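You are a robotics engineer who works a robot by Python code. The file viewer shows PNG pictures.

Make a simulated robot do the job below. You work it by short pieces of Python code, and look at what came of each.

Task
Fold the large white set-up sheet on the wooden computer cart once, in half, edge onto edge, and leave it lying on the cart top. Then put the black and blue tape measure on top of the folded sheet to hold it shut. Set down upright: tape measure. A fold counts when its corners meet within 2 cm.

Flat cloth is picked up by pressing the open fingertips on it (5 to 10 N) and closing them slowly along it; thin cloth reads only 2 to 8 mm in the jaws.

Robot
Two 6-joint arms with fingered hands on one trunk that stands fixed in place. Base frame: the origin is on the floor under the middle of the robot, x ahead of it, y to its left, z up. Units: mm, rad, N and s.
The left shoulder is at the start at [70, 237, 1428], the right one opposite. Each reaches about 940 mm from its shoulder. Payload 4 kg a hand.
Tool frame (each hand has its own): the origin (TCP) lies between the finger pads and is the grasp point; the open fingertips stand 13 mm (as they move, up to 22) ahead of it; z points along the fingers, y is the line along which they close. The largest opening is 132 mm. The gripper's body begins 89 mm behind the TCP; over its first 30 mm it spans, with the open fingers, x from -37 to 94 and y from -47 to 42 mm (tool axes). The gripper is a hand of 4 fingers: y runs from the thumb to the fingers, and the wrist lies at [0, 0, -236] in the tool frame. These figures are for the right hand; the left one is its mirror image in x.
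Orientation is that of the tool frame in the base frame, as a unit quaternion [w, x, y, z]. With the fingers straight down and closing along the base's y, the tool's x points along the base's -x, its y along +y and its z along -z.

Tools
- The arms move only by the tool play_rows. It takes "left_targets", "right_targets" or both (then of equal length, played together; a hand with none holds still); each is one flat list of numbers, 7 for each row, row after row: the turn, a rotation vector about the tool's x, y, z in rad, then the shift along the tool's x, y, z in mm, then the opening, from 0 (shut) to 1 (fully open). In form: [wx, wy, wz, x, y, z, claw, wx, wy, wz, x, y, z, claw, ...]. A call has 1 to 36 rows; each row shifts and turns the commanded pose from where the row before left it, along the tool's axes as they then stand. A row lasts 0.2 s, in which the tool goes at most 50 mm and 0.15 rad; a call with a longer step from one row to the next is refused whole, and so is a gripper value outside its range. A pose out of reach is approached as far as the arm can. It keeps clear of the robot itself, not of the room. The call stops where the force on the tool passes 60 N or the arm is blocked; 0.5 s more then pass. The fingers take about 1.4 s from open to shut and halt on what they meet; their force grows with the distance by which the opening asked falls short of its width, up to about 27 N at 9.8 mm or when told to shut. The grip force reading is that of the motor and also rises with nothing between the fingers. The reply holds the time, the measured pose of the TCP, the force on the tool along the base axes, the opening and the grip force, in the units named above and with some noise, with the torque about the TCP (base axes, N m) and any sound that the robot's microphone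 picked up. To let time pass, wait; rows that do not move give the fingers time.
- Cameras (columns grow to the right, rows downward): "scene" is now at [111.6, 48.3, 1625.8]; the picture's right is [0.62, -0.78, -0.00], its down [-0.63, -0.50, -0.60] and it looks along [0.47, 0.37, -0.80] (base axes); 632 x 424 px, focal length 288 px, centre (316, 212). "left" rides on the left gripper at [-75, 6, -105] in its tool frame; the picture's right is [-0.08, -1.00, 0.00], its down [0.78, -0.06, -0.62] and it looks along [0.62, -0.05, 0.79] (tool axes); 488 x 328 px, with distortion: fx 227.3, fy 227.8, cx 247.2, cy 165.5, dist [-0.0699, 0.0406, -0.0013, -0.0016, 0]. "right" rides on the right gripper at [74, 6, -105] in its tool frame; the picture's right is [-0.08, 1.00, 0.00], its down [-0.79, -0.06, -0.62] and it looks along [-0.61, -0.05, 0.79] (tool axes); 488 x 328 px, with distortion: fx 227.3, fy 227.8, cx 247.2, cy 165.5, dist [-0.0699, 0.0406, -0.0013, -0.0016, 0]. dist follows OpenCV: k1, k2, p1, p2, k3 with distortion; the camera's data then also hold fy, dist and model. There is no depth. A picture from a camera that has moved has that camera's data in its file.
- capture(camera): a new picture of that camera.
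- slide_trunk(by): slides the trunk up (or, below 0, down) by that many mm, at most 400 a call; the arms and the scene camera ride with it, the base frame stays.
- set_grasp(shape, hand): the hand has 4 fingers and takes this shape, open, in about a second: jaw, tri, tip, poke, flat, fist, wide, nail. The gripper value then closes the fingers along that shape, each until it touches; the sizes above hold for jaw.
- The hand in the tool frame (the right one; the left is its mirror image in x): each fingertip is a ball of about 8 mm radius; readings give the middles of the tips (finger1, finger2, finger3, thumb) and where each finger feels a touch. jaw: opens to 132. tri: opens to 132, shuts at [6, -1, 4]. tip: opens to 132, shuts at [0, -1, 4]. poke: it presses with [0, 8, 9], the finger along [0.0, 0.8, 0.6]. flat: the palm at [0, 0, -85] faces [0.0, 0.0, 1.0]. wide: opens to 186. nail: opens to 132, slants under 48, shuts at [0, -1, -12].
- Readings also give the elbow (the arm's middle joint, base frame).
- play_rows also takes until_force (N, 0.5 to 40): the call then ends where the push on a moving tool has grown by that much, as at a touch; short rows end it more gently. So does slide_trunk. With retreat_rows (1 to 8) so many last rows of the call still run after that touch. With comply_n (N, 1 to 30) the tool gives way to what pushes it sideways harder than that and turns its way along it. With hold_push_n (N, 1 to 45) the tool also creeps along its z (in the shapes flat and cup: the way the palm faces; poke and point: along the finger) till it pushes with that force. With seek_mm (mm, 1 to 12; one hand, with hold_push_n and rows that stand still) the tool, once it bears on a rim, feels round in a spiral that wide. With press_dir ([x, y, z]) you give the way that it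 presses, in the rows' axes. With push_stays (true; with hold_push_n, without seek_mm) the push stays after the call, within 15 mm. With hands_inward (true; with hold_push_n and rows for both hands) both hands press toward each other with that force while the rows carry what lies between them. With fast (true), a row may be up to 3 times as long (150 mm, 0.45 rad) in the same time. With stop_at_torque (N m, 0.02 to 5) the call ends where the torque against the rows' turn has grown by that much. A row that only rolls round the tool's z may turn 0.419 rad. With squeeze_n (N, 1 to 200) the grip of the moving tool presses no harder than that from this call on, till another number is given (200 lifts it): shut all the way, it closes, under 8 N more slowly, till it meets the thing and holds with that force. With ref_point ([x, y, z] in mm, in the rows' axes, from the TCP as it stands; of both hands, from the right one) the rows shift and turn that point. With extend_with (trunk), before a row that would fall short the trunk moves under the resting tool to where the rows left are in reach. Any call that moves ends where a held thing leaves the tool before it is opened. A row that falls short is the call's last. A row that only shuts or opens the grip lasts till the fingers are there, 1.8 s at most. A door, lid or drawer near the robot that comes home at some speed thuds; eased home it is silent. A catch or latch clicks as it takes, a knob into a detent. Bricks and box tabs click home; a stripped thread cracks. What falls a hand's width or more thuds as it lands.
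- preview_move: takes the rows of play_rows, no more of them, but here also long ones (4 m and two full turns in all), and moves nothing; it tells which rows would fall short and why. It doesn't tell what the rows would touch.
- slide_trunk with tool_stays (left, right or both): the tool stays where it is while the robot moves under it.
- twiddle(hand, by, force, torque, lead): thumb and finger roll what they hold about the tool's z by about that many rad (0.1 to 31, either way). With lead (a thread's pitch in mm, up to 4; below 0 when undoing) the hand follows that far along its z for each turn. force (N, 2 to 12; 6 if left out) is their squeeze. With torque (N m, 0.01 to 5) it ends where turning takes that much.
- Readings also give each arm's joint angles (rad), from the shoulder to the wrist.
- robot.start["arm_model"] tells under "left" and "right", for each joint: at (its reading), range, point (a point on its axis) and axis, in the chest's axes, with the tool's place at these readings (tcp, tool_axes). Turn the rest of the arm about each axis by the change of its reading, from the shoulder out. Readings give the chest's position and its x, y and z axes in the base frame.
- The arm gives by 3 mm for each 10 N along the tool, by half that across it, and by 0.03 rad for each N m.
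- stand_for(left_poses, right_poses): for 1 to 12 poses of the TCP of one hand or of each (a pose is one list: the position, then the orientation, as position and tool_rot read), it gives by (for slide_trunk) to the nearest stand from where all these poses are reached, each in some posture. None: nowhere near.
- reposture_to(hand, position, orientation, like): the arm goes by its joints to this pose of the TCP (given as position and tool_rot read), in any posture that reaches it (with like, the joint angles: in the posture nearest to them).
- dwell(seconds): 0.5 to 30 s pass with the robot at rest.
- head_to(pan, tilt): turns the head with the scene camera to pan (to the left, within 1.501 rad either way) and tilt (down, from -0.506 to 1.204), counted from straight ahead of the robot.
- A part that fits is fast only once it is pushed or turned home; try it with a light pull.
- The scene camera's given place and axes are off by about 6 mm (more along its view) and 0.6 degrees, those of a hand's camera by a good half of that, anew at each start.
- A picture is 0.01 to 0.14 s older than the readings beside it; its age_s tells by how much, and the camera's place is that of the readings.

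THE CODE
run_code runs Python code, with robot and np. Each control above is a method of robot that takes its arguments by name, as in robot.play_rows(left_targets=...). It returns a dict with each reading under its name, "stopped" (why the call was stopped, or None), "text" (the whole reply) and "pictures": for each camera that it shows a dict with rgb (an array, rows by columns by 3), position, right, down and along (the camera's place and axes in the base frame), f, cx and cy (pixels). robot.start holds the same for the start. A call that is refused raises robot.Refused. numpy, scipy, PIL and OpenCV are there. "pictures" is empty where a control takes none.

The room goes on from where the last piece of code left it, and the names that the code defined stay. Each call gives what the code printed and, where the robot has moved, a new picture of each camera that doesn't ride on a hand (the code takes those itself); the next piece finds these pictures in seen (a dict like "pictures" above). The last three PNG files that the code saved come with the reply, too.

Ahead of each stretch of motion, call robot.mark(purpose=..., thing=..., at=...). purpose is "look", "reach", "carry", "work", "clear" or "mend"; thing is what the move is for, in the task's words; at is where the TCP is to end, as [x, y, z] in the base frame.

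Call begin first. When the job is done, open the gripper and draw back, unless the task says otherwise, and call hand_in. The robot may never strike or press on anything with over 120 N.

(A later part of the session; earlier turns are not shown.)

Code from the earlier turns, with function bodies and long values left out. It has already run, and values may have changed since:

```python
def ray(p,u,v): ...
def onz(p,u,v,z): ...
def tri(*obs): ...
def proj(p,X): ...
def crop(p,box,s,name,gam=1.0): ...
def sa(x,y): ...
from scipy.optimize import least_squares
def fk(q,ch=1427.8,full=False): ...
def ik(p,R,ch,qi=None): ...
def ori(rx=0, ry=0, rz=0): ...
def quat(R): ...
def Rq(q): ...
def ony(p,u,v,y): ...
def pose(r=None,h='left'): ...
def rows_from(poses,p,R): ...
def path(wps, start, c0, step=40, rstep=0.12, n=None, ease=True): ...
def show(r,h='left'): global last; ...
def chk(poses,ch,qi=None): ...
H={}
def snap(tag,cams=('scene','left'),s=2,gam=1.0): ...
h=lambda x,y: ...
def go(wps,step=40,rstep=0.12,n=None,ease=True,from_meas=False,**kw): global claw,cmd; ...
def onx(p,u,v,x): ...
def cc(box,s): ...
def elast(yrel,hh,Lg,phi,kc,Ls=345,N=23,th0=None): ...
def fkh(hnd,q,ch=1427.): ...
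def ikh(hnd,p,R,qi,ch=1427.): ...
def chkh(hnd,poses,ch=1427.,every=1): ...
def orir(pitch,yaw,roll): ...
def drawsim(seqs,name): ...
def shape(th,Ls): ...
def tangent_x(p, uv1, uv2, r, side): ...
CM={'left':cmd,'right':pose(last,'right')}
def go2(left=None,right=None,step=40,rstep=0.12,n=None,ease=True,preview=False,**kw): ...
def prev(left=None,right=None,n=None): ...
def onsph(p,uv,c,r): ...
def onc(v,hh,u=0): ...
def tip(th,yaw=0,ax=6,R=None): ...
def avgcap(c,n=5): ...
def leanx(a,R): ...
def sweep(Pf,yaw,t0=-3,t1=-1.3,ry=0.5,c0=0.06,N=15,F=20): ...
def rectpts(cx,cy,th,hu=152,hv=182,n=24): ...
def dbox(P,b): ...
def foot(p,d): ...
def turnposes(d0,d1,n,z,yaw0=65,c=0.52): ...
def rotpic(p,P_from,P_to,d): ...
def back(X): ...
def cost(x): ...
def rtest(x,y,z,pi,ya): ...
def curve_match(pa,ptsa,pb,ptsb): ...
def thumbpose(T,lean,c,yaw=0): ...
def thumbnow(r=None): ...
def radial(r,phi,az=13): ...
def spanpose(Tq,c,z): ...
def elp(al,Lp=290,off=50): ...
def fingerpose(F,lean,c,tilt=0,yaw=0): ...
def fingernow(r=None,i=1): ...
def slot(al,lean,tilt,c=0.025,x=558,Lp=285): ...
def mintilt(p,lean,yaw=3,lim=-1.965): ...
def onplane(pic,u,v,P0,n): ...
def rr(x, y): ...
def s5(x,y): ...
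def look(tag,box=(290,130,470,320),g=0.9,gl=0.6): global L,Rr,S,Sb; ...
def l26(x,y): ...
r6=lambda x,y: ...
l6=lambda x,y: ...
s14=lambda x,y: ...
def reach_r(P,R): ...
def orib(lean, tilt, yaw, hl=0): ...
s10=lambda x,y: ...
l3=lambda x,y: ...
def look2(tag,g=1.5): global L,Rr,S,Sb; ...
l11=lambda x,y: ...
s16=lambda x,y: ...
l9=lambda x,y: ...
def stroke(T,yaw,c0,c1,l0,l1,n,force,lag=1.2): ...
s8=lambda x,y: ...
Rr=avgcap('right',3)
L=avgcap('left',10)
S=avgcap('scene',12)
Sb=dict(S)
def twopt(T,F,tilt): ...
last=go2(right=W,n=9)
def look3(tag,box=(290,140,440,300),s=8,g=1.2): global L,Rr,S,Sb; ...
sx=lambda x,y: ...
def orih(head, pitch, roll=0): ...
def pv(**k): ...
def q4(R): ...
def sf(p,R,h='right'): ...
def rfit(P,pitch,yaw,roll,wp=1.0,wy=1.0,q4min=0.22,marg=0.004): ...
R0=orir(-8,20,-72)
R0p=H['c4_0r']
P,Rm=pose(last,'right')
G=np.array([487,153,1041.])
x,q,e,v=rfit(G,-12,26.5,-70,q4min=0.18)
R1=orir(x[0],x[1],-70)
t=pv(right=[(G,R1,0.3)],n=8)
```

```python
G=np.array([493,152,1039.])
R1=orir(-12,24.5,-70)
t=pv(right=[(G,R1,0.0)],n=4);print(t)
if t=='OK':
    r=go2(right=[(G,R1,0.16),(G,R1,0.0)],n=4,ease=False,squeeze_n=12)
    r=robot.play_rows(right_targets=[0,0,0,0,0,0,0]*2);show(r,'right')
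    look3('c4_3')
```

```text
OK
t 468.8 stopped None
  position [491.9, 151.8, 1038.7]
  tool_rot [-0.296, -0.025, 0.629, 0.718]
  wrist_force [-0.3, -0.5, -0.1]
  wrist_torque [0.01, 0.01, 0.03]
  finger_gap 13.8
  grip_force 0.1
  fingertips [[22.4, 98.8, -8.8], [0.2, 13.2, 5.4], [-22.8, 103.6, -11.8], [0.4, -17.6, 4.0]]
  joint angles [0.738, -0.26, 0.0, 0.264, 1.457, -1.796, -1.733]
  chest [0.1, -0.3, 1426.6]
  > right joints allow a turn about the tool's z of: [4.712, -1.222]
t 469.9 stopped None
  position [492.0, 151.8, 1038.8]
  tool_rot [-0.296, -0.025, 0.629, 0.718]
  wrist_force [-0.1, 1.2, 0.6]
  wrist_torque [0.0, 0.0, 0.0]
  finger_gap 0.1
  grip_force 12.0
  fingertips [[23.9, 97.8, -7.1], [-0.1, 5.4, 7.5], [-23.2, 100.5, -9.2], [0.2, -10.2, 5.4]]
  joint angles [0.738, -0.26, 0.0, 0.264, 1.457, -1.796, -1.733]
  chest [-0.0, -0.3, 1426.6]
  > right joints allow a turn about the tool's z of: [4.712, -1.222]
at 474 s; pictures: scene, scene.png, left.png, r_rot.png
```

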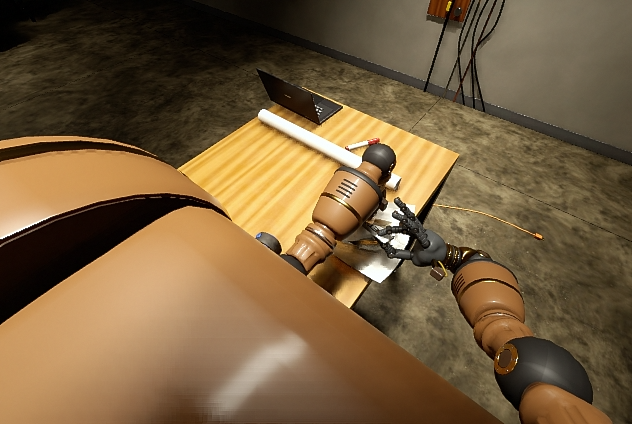

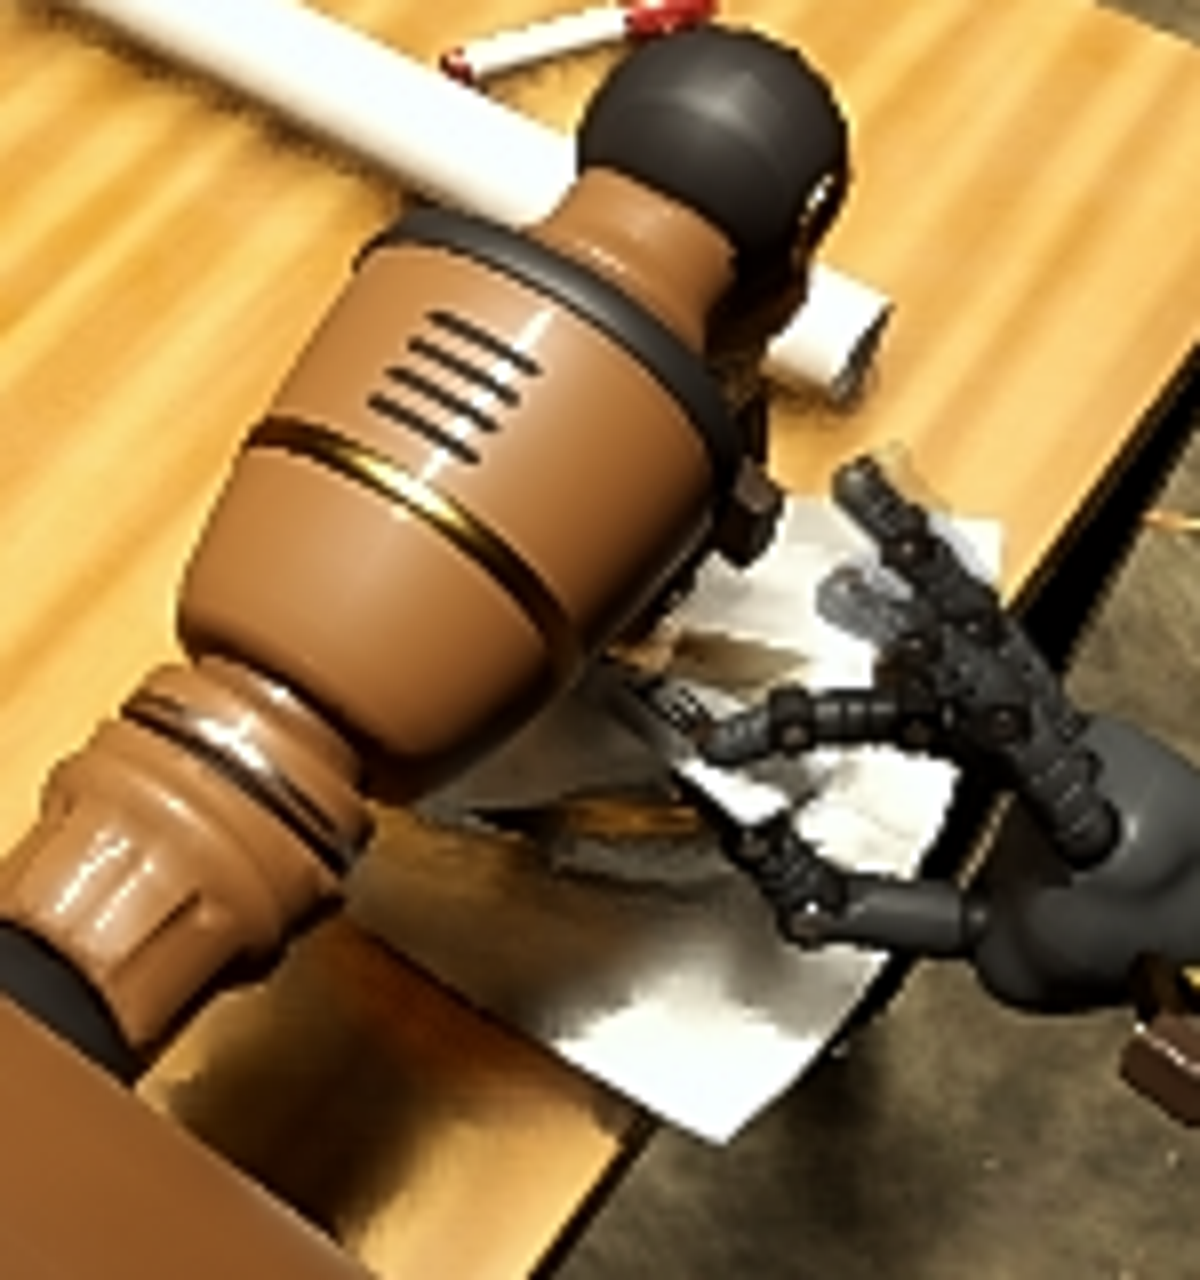

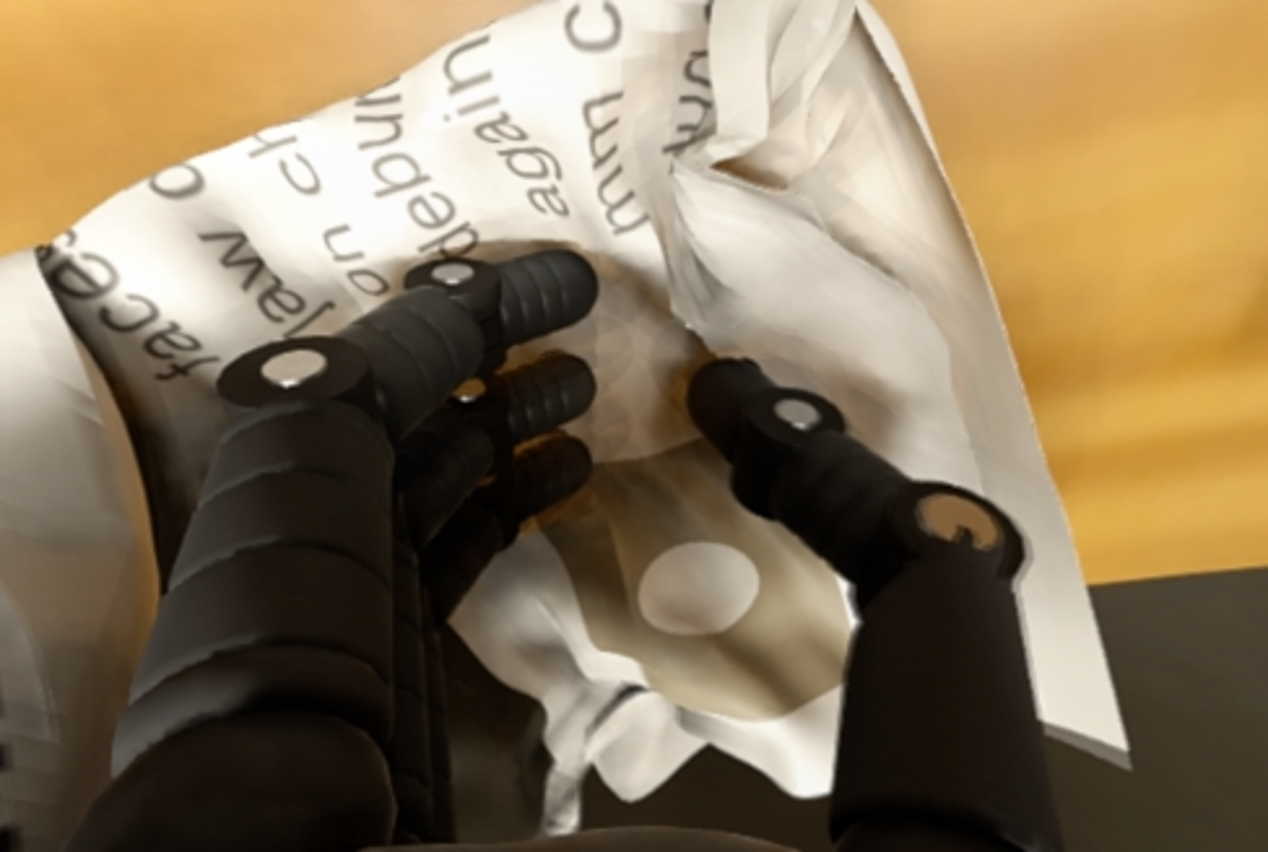

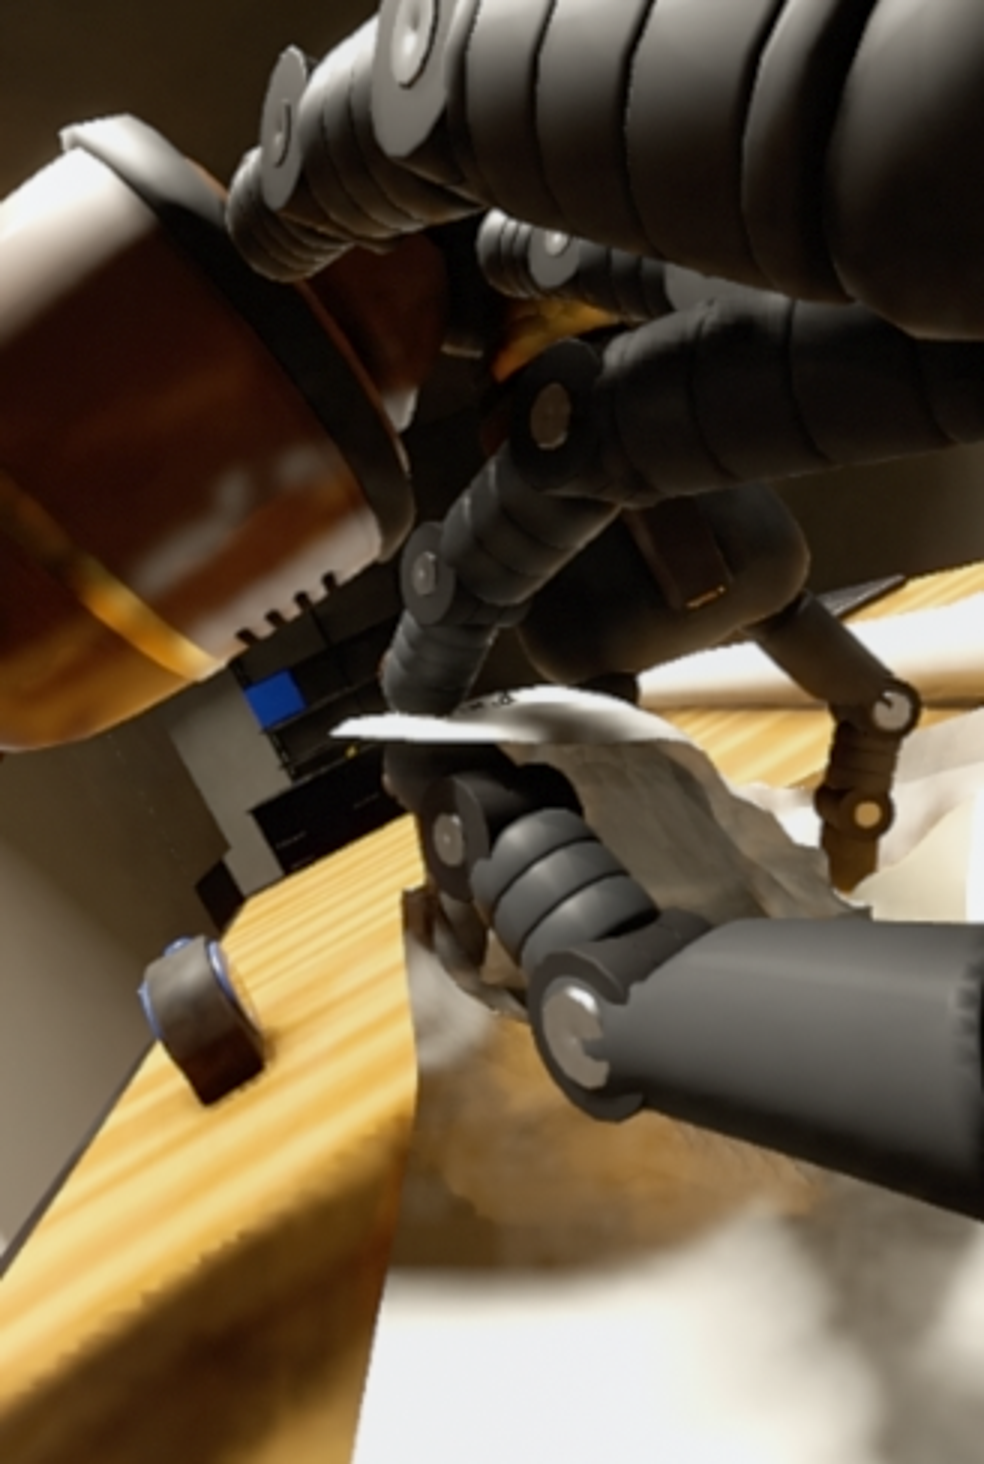

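```python
W=[]
for P,p,y,ro in [((471,141,1022),-12,27,-75),((453,131,996),-9,28,-82),((442,124,968),-5,28,-88)]:
    x,q,e,v=rfit(P,p,y,ro,marg=0.008);print(P,x,q,e,v);W.append((np.array(P,float),orir(x[0],x[1],ro),0.0))
t=pv(right=W,n=12);print(t)
if t=='OK':
    robot.mark(purpose='work',thing='set-up sheet',at=[442,124,968])
    r=go2(right=W,n=12,until_force=4)
    show(r,'left')
    look3('c4_4')
```

```text
(471, 141, 1022) [-12.1  27.1] [ 0.72 -0.25  0.    0.24  1.43 -1.84 -1.86] 0.0 [0. 0. 0. 0.]
(453, 131, 996) [-9.4 28.6] [ 0.67 -0.24  0.    0.28  1.36 -1.85 -2.  ] 0.0 [0. 0. 0. 0.]
(442, 124, 968) [-5.5 28.5] [ 0.62 -0.22  0.    0.33  1.3  -1.82 -2.13] 0.0 [0. 0. 0. 0.]
OK
t 478.0 stopped None
  position [440.9, 124.0, 968.9]
  tool_rot [-0.196, -0.155, 0.655, 0.713]
  wrist_force [0.8, 1.3, 0.1]
  wrist_torque [0.04, 0.04, -0.02]
  finger_gap 0.1
  grip_force 11.9
  fingertips [[22.7, 78.5, 2.2], [-0.3, 5.0, 5.7], [-22.3, 87.1, -0.3], [0.2, -8.8, 4.7]]
  joint angles [0.606, -0.225, 0.0, 0.368, 1.292, -1.829, -2.103]
  chest [0.5, 0.0, 1426.6]
  > right joints allow a turn about the tool's z of: [5.236, -0.873]
t 478.0 stopped None
  position [578.4, 239.3, 931.1]
  tool_rot [0.003, -0.615, 0.789, 0.005]
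  wrist_force [-0.4, 1.4, 10.7]
  wrist_torque [0.09, -0.09, 0.08]
  finger_gap 19.5
  grip_force 0.0
  fingertips [[-23.0, 18.2, 4.7], [-0.6, 17.6, 4.9], [22.6, 18.5, 5.2], [-0.1, -19.4, 2.6]]
  joint angles [0.408, 0.002, 0.0, 1.415, -0.01, -1.827, 2.892]
  chest [0.5, 0.0, 1426.6]
  > right joints allow a turn about the tool's z of: [5.236, -0.873]
at 478 s; pictures: scene, scene.png, left.png, r_rot.png
```

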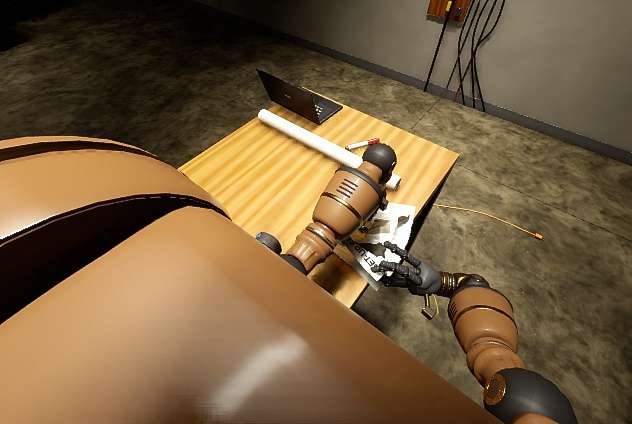

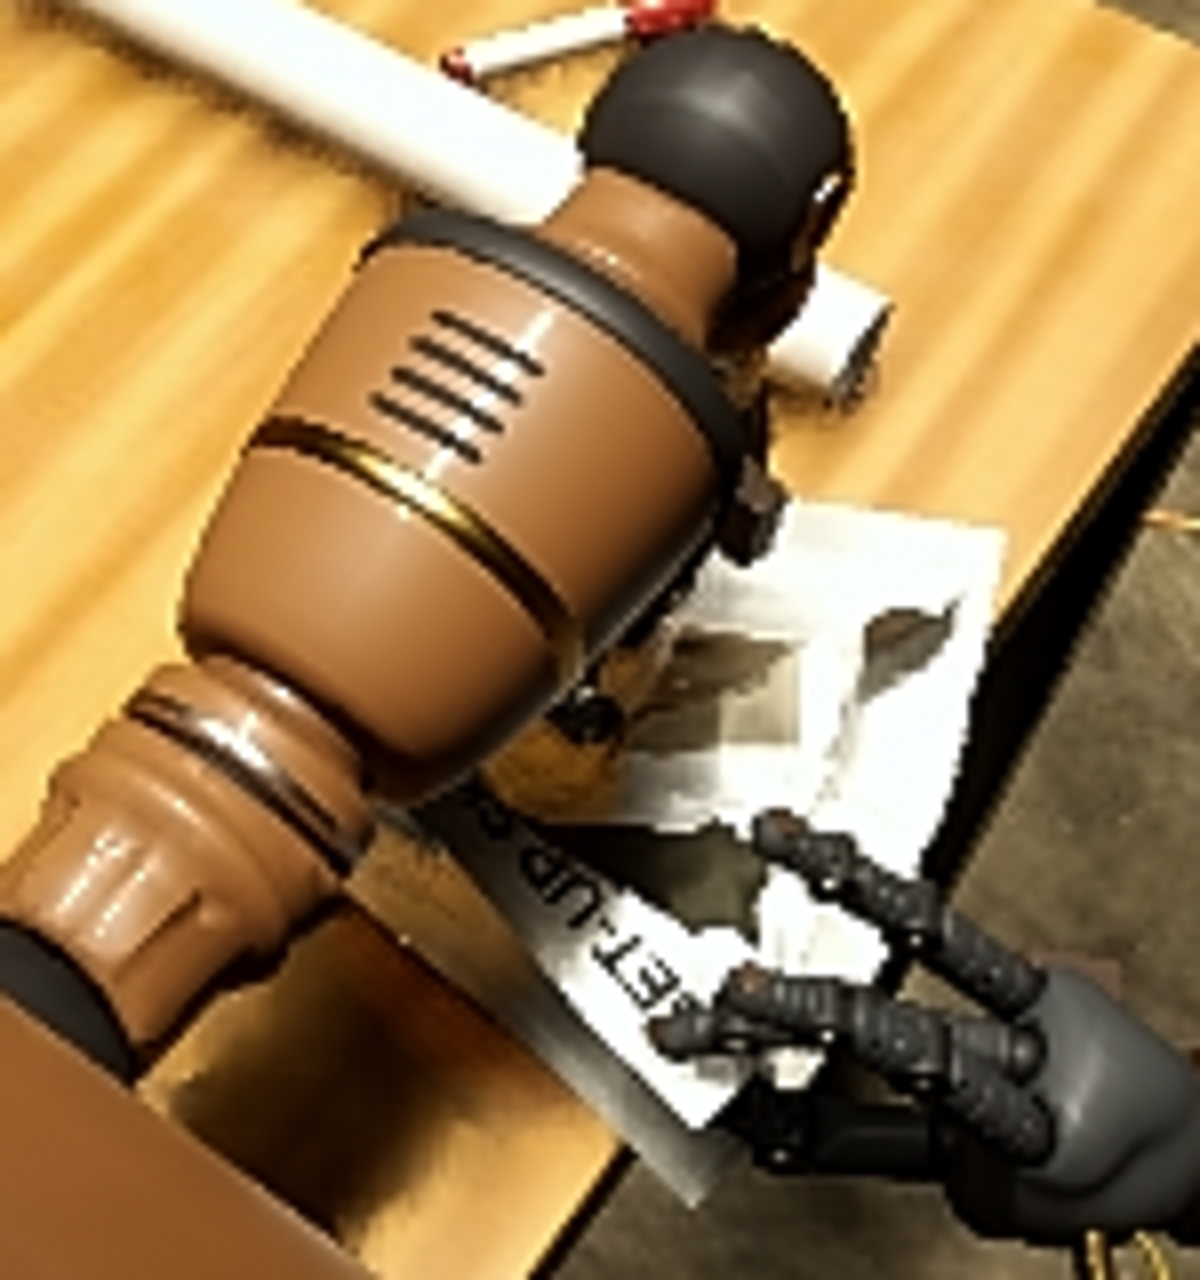

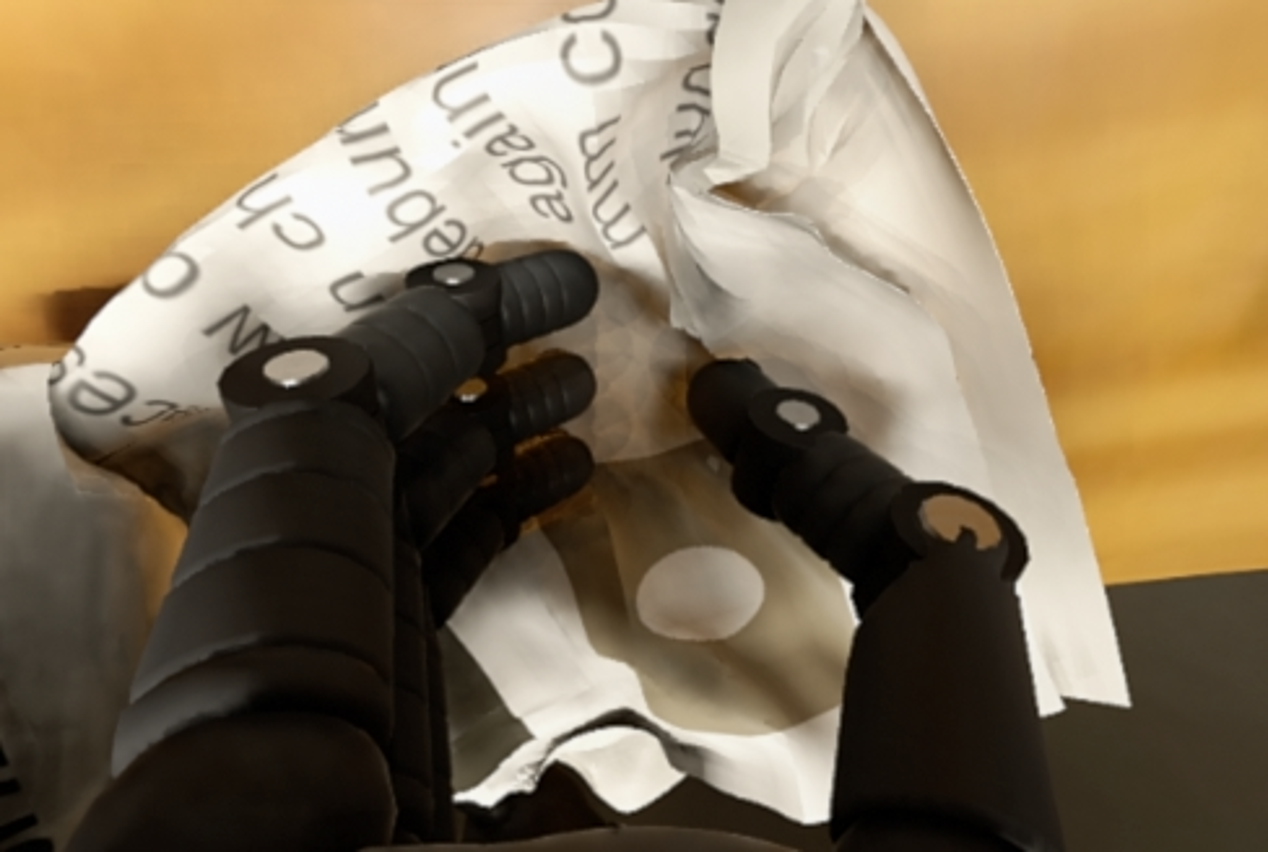

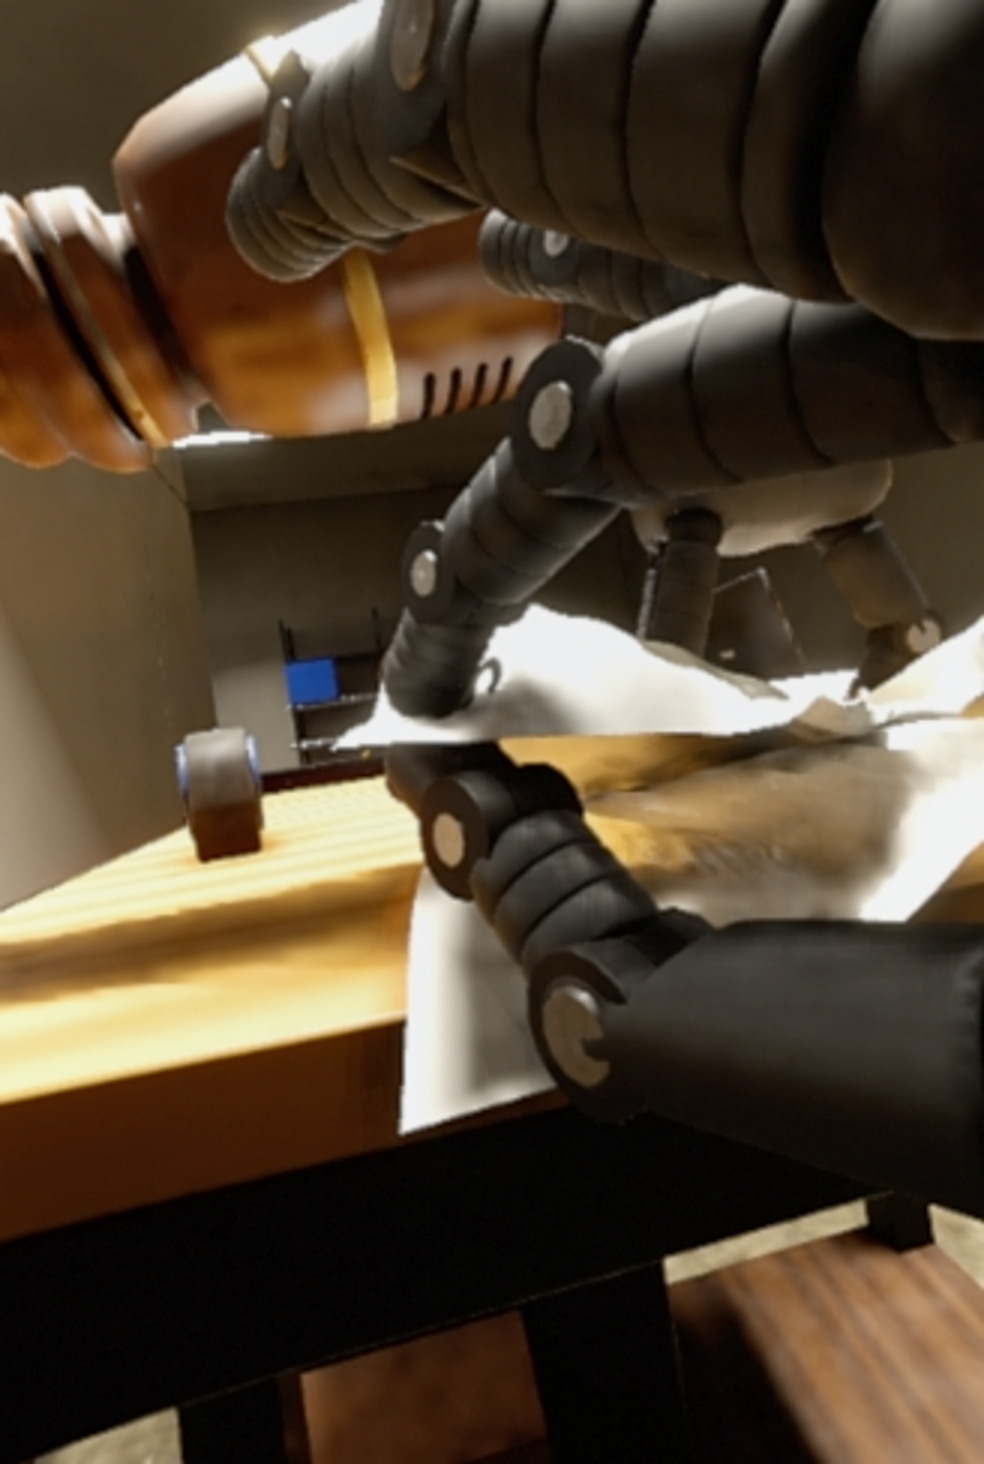

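```python
def sc(x,y): return s8(x-8,y+12)
print('A-near',tri((Rr,*rr(330,746)),(Sb,*sc(697,1130))))
print('B-near',tri((Rr,*rr(400,1134)),(Sb,*sc(695,1208))))
print('B-far',tri((L,*l26(1130,707)),(Sb,*s8(1006,532))))
print('near edge bottom')
curve_match(Sb,[sc(*p) for p in [(620,1140),(520,1045),(430,960),(350,890)]],Rr,[rr(*p) for p in [(400,1134),(405,1020),(412,900),(422,860),(430,800),(440,760)]])
for z in (950,965,980): print('kink',z,np.round(onz(L,*l26(55,365),z)),np.round(onz(L,*l26(70,450),z)))
print('bottom ridge');
for z in (920,935,950): print(z,np.round(onz(Rr,*rr(590,805),z)))
crop(S,(310,220,400,300),12,'scene.png',0.7)
```

```text
A-near (array([418.16, 107.69, 966.36]), [np.float64(0.7019182822841502), np.float64(0.7019182822841169)])
B-near (array([421.48,  99.37, 907.43]), [np.float64(1.9955571673693624), np.float64(1.9955571673693138)])
B-far (array([695.18, 140.47, 960.42]), [np.float64(3.0128522123172345), np.float64(3.012852212317136)])
near edge bottom
[423. 130. 917.] 0.2 19
[428. 173. 926.] 0.0 33
[433. 213. 930.] 0.0 48
[436. 249. 933.] 0.1 54
kink 950 [481. 278. 950.] [469. 261. 950.]
kink 965 [501. 284. 965.] [491. 269. 965.]
kink 980 [520. 289. 980.] [512. 278. 980.]
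bottom ridge
920 [516. 311. 920.]
935 [487. 208. 935.]
950 [458. 105. 950.]
at 478 s; pictures: scene.png
```

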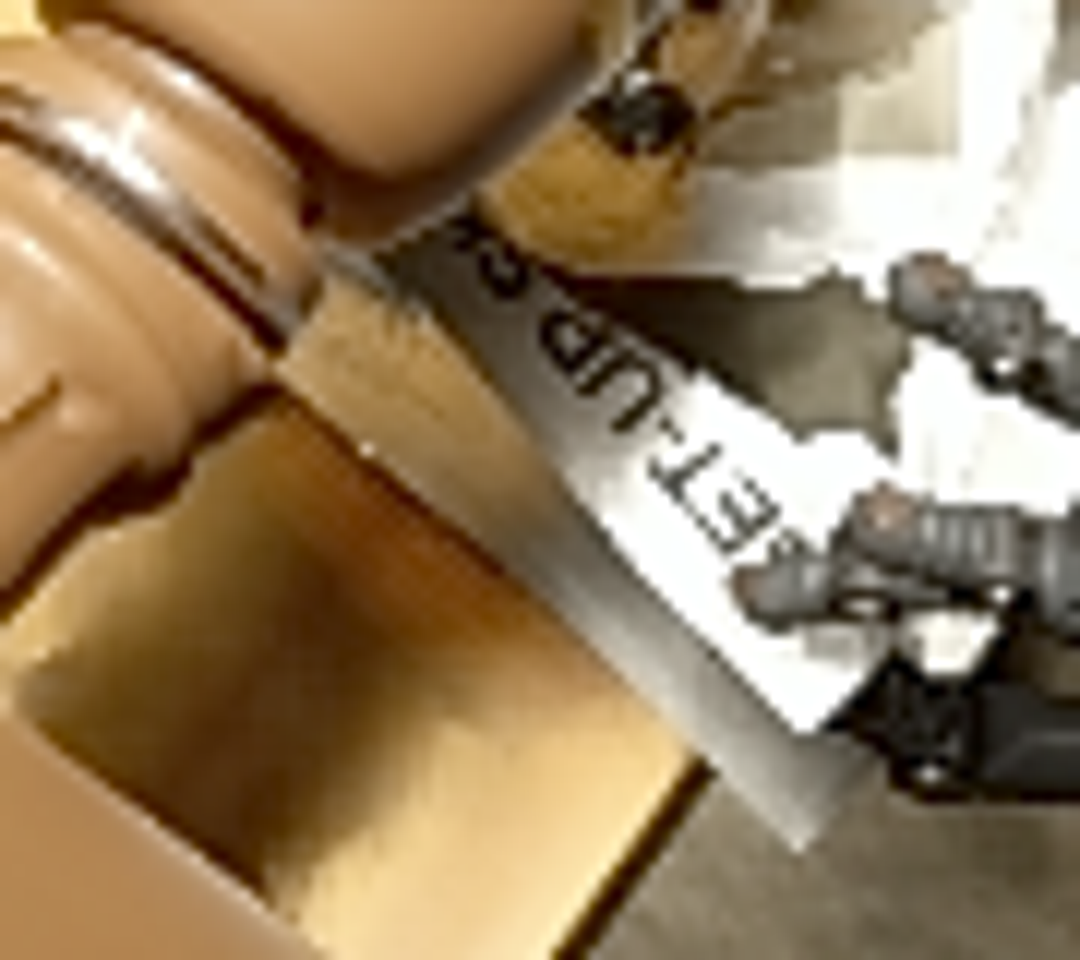

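```python
CM['left']=pose(last,'left')
Wl=[((578,242,985),ori(0,4,76),0.2),((590,330,1050),orib(-16,10,62),0.4),((590,375,1065),orib(-24,10,58),0.45)]
t=pv(left=Wl,n=14);print(t)
if t=='OK':
    robot.mark(purpose='look',thing='set-up sheet',at=[590,375,1065])
    r=go2(left=Wl,n=11)
    look3('c4_5')
```

```text
OK
t 480.9 stopped None
  position [590.4, 376.1, 1058.3]
  tool_rot [-0.028, -0.49, 0.842, -0.222]
  wrist_force [0.8, 0.3, 0.4]
  wrist_torque [0.06, 0.0, -0.03]
  finger_gap 58.3
  grip_force 0.0
  fingertips [[-22.9, 37.1, 5.6], [-0.4, 37.0, 4.4], [23.3, 37.2, 4.5], [-0.3, -39.1, 2.9]]
  joint angles [0.436, 0.6, 0.0, 1.494, 1.011, -1.758, 2.698]
  chest [-1.0, 0.1, 1427.6]
  > left joints allow a turn about the tool's z of: [5.585, -0.175]
at 481 s; pictures: scene, scene.png, left.png, r_rot.png
```

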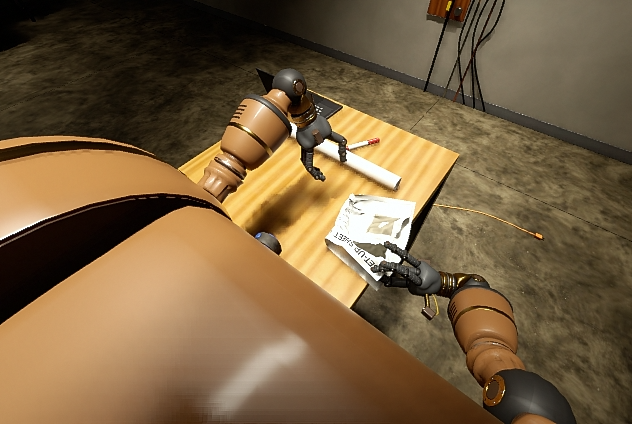

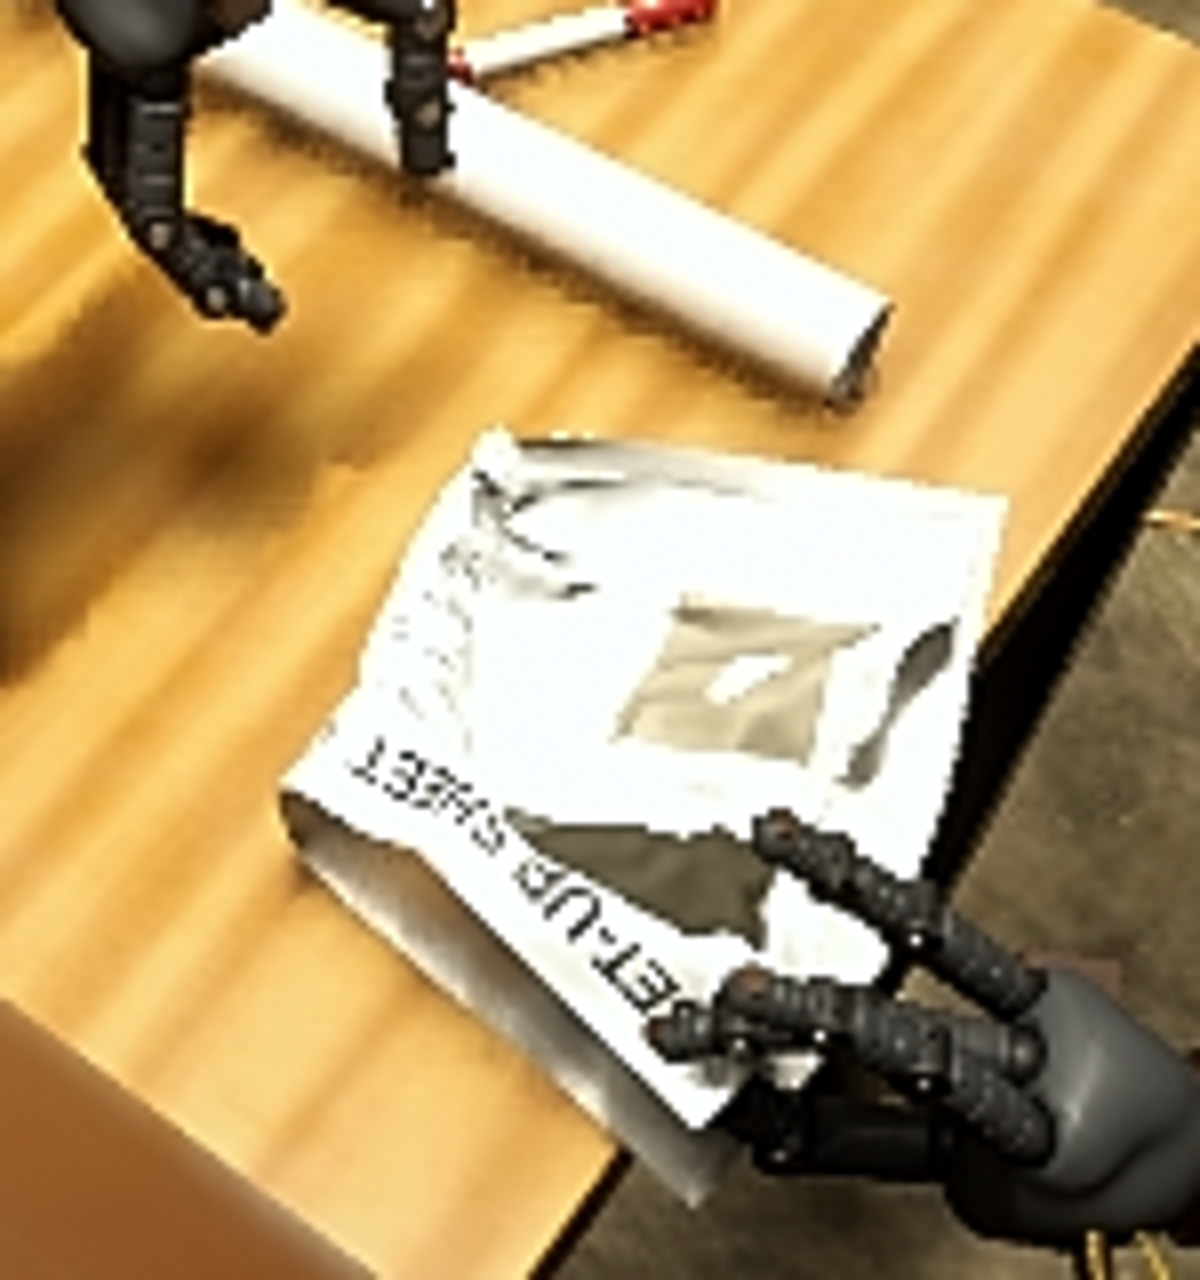

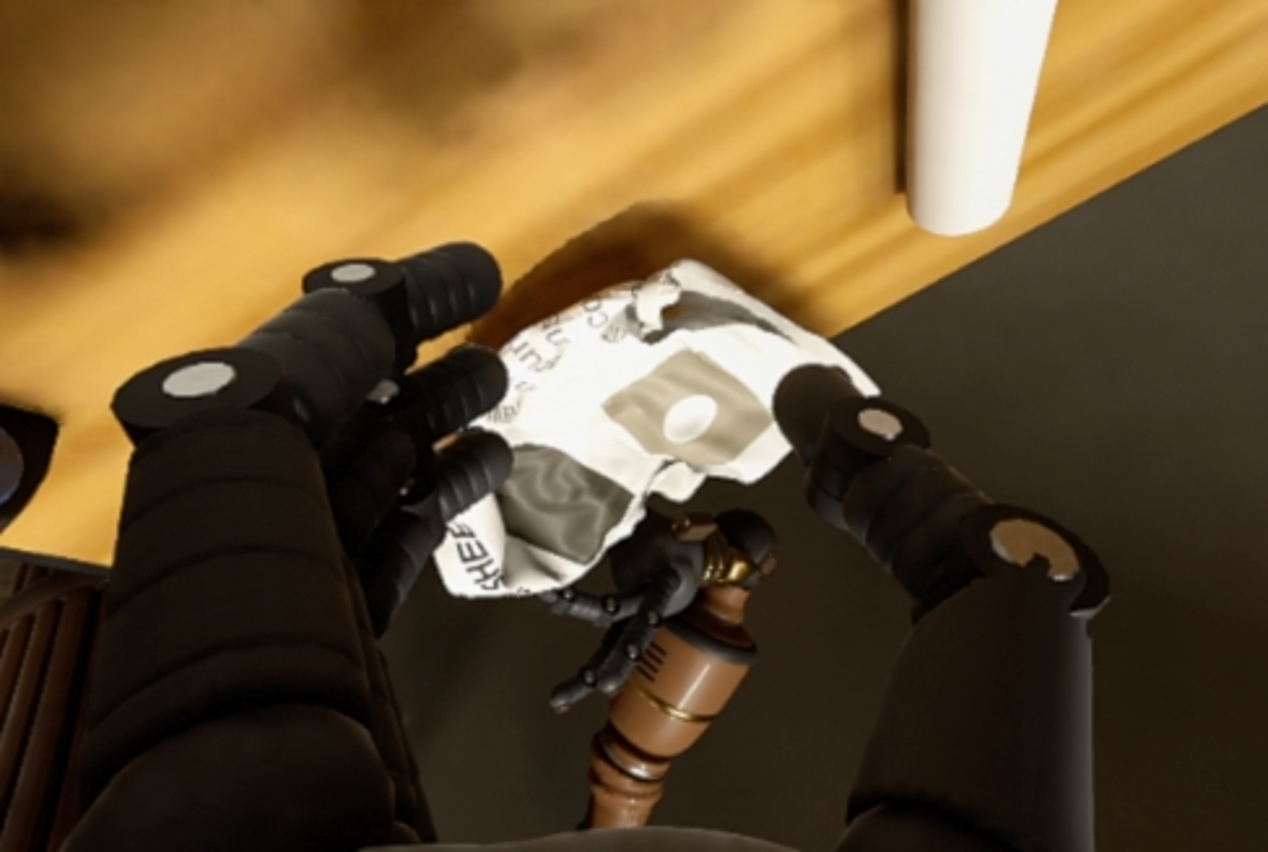

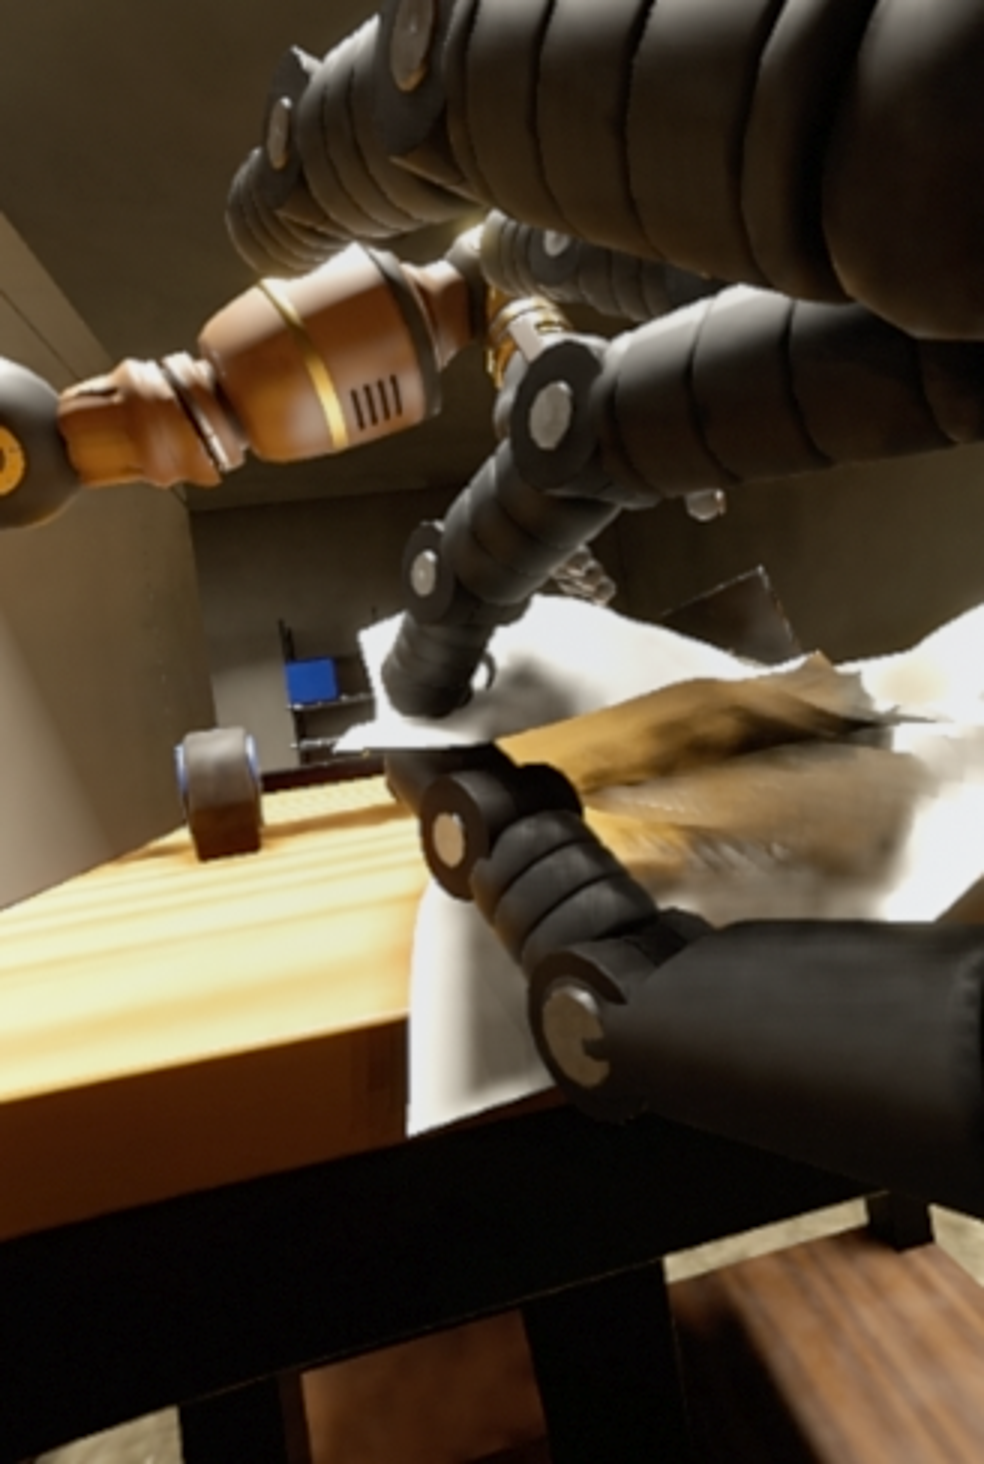

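```python
print('back top',tri((Rr,*rr(360,635)),(Sb,*sc(283,785))))
print('tan corners')
for a,b in [((690,347),(680,597)),((603,405),(612,742)),((712,470),(810,767)),((692,417),(745,676))]:
    print(tri((L,*l26(*a)),(Sb,*sc(*b))))
print('F1',tri((L,*l26(688,260)),(Sb,*sc(497,430))))
print('SHEET letters')
print(tri((L,*l26(488,578)),(Sb,*sc(462,812))),tri((L,*l26(462,535)),(Sb,*sc(400,778))))
print('near edge');curve_match(Sb,[sc(*p) for p in [(300,795),(340,815),(380,838),(412,848),(470,905)]],L,[l26(*p) for p in [(432,545),(440,575),(450,597),(490,599),(540,596)]])
crop(L,(150,85,350,245),7,'left.png',1.3)
crop(S,(315,185,425,295),11,'scene.png',2.5)
```

```text
back top (array([ 420.36,  266.5 , 1006.44]), [np.float64(1.6191448574066492), np.float64(1.6191448574066714)])
tan corners
(array([605.6 , 225.67, 938.41]), [np.float64(2.951585658017217), np.float64(2.951585658017096)])
(array([543.66, 211.68, 931.97]), [np.float64(0.3059609541133456), np.float64(0.30596095411338625)])
(array([570.5 , 144.26, 960.6 ]), [np.float64(10.397272256607742), np.float64(10.397272256607792)])
(array([584.81, 185.2 , 950.68]), [np.float64(0.3413429457907282), np.float64(0.3413429457906327)])
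F1 (array([617.28, 313.12, 963.88]), [np.float64(2.2548817153527274), np.float64(2.25488171535297)])
SHEET letters
(array([451.11, 217.51, 999.31]), [np.float64(1.9660080272832523), np.float64(1.9660080272833378)]) (array([457.29, 244.67, 984.6 ]), [np.float64(2.141015427293552), np.float64(2.1410154272934903)])
near edge
[439. 260. 986.] 11.5 0
[438. 250. 983.] 6.1 0
[437. 239. 979.] 0.8 0
[431. 224. 996.] 0.1 21
[425. 199. 996.] 0.2 35
at 481 s; pictures: left.png, scene.png
```

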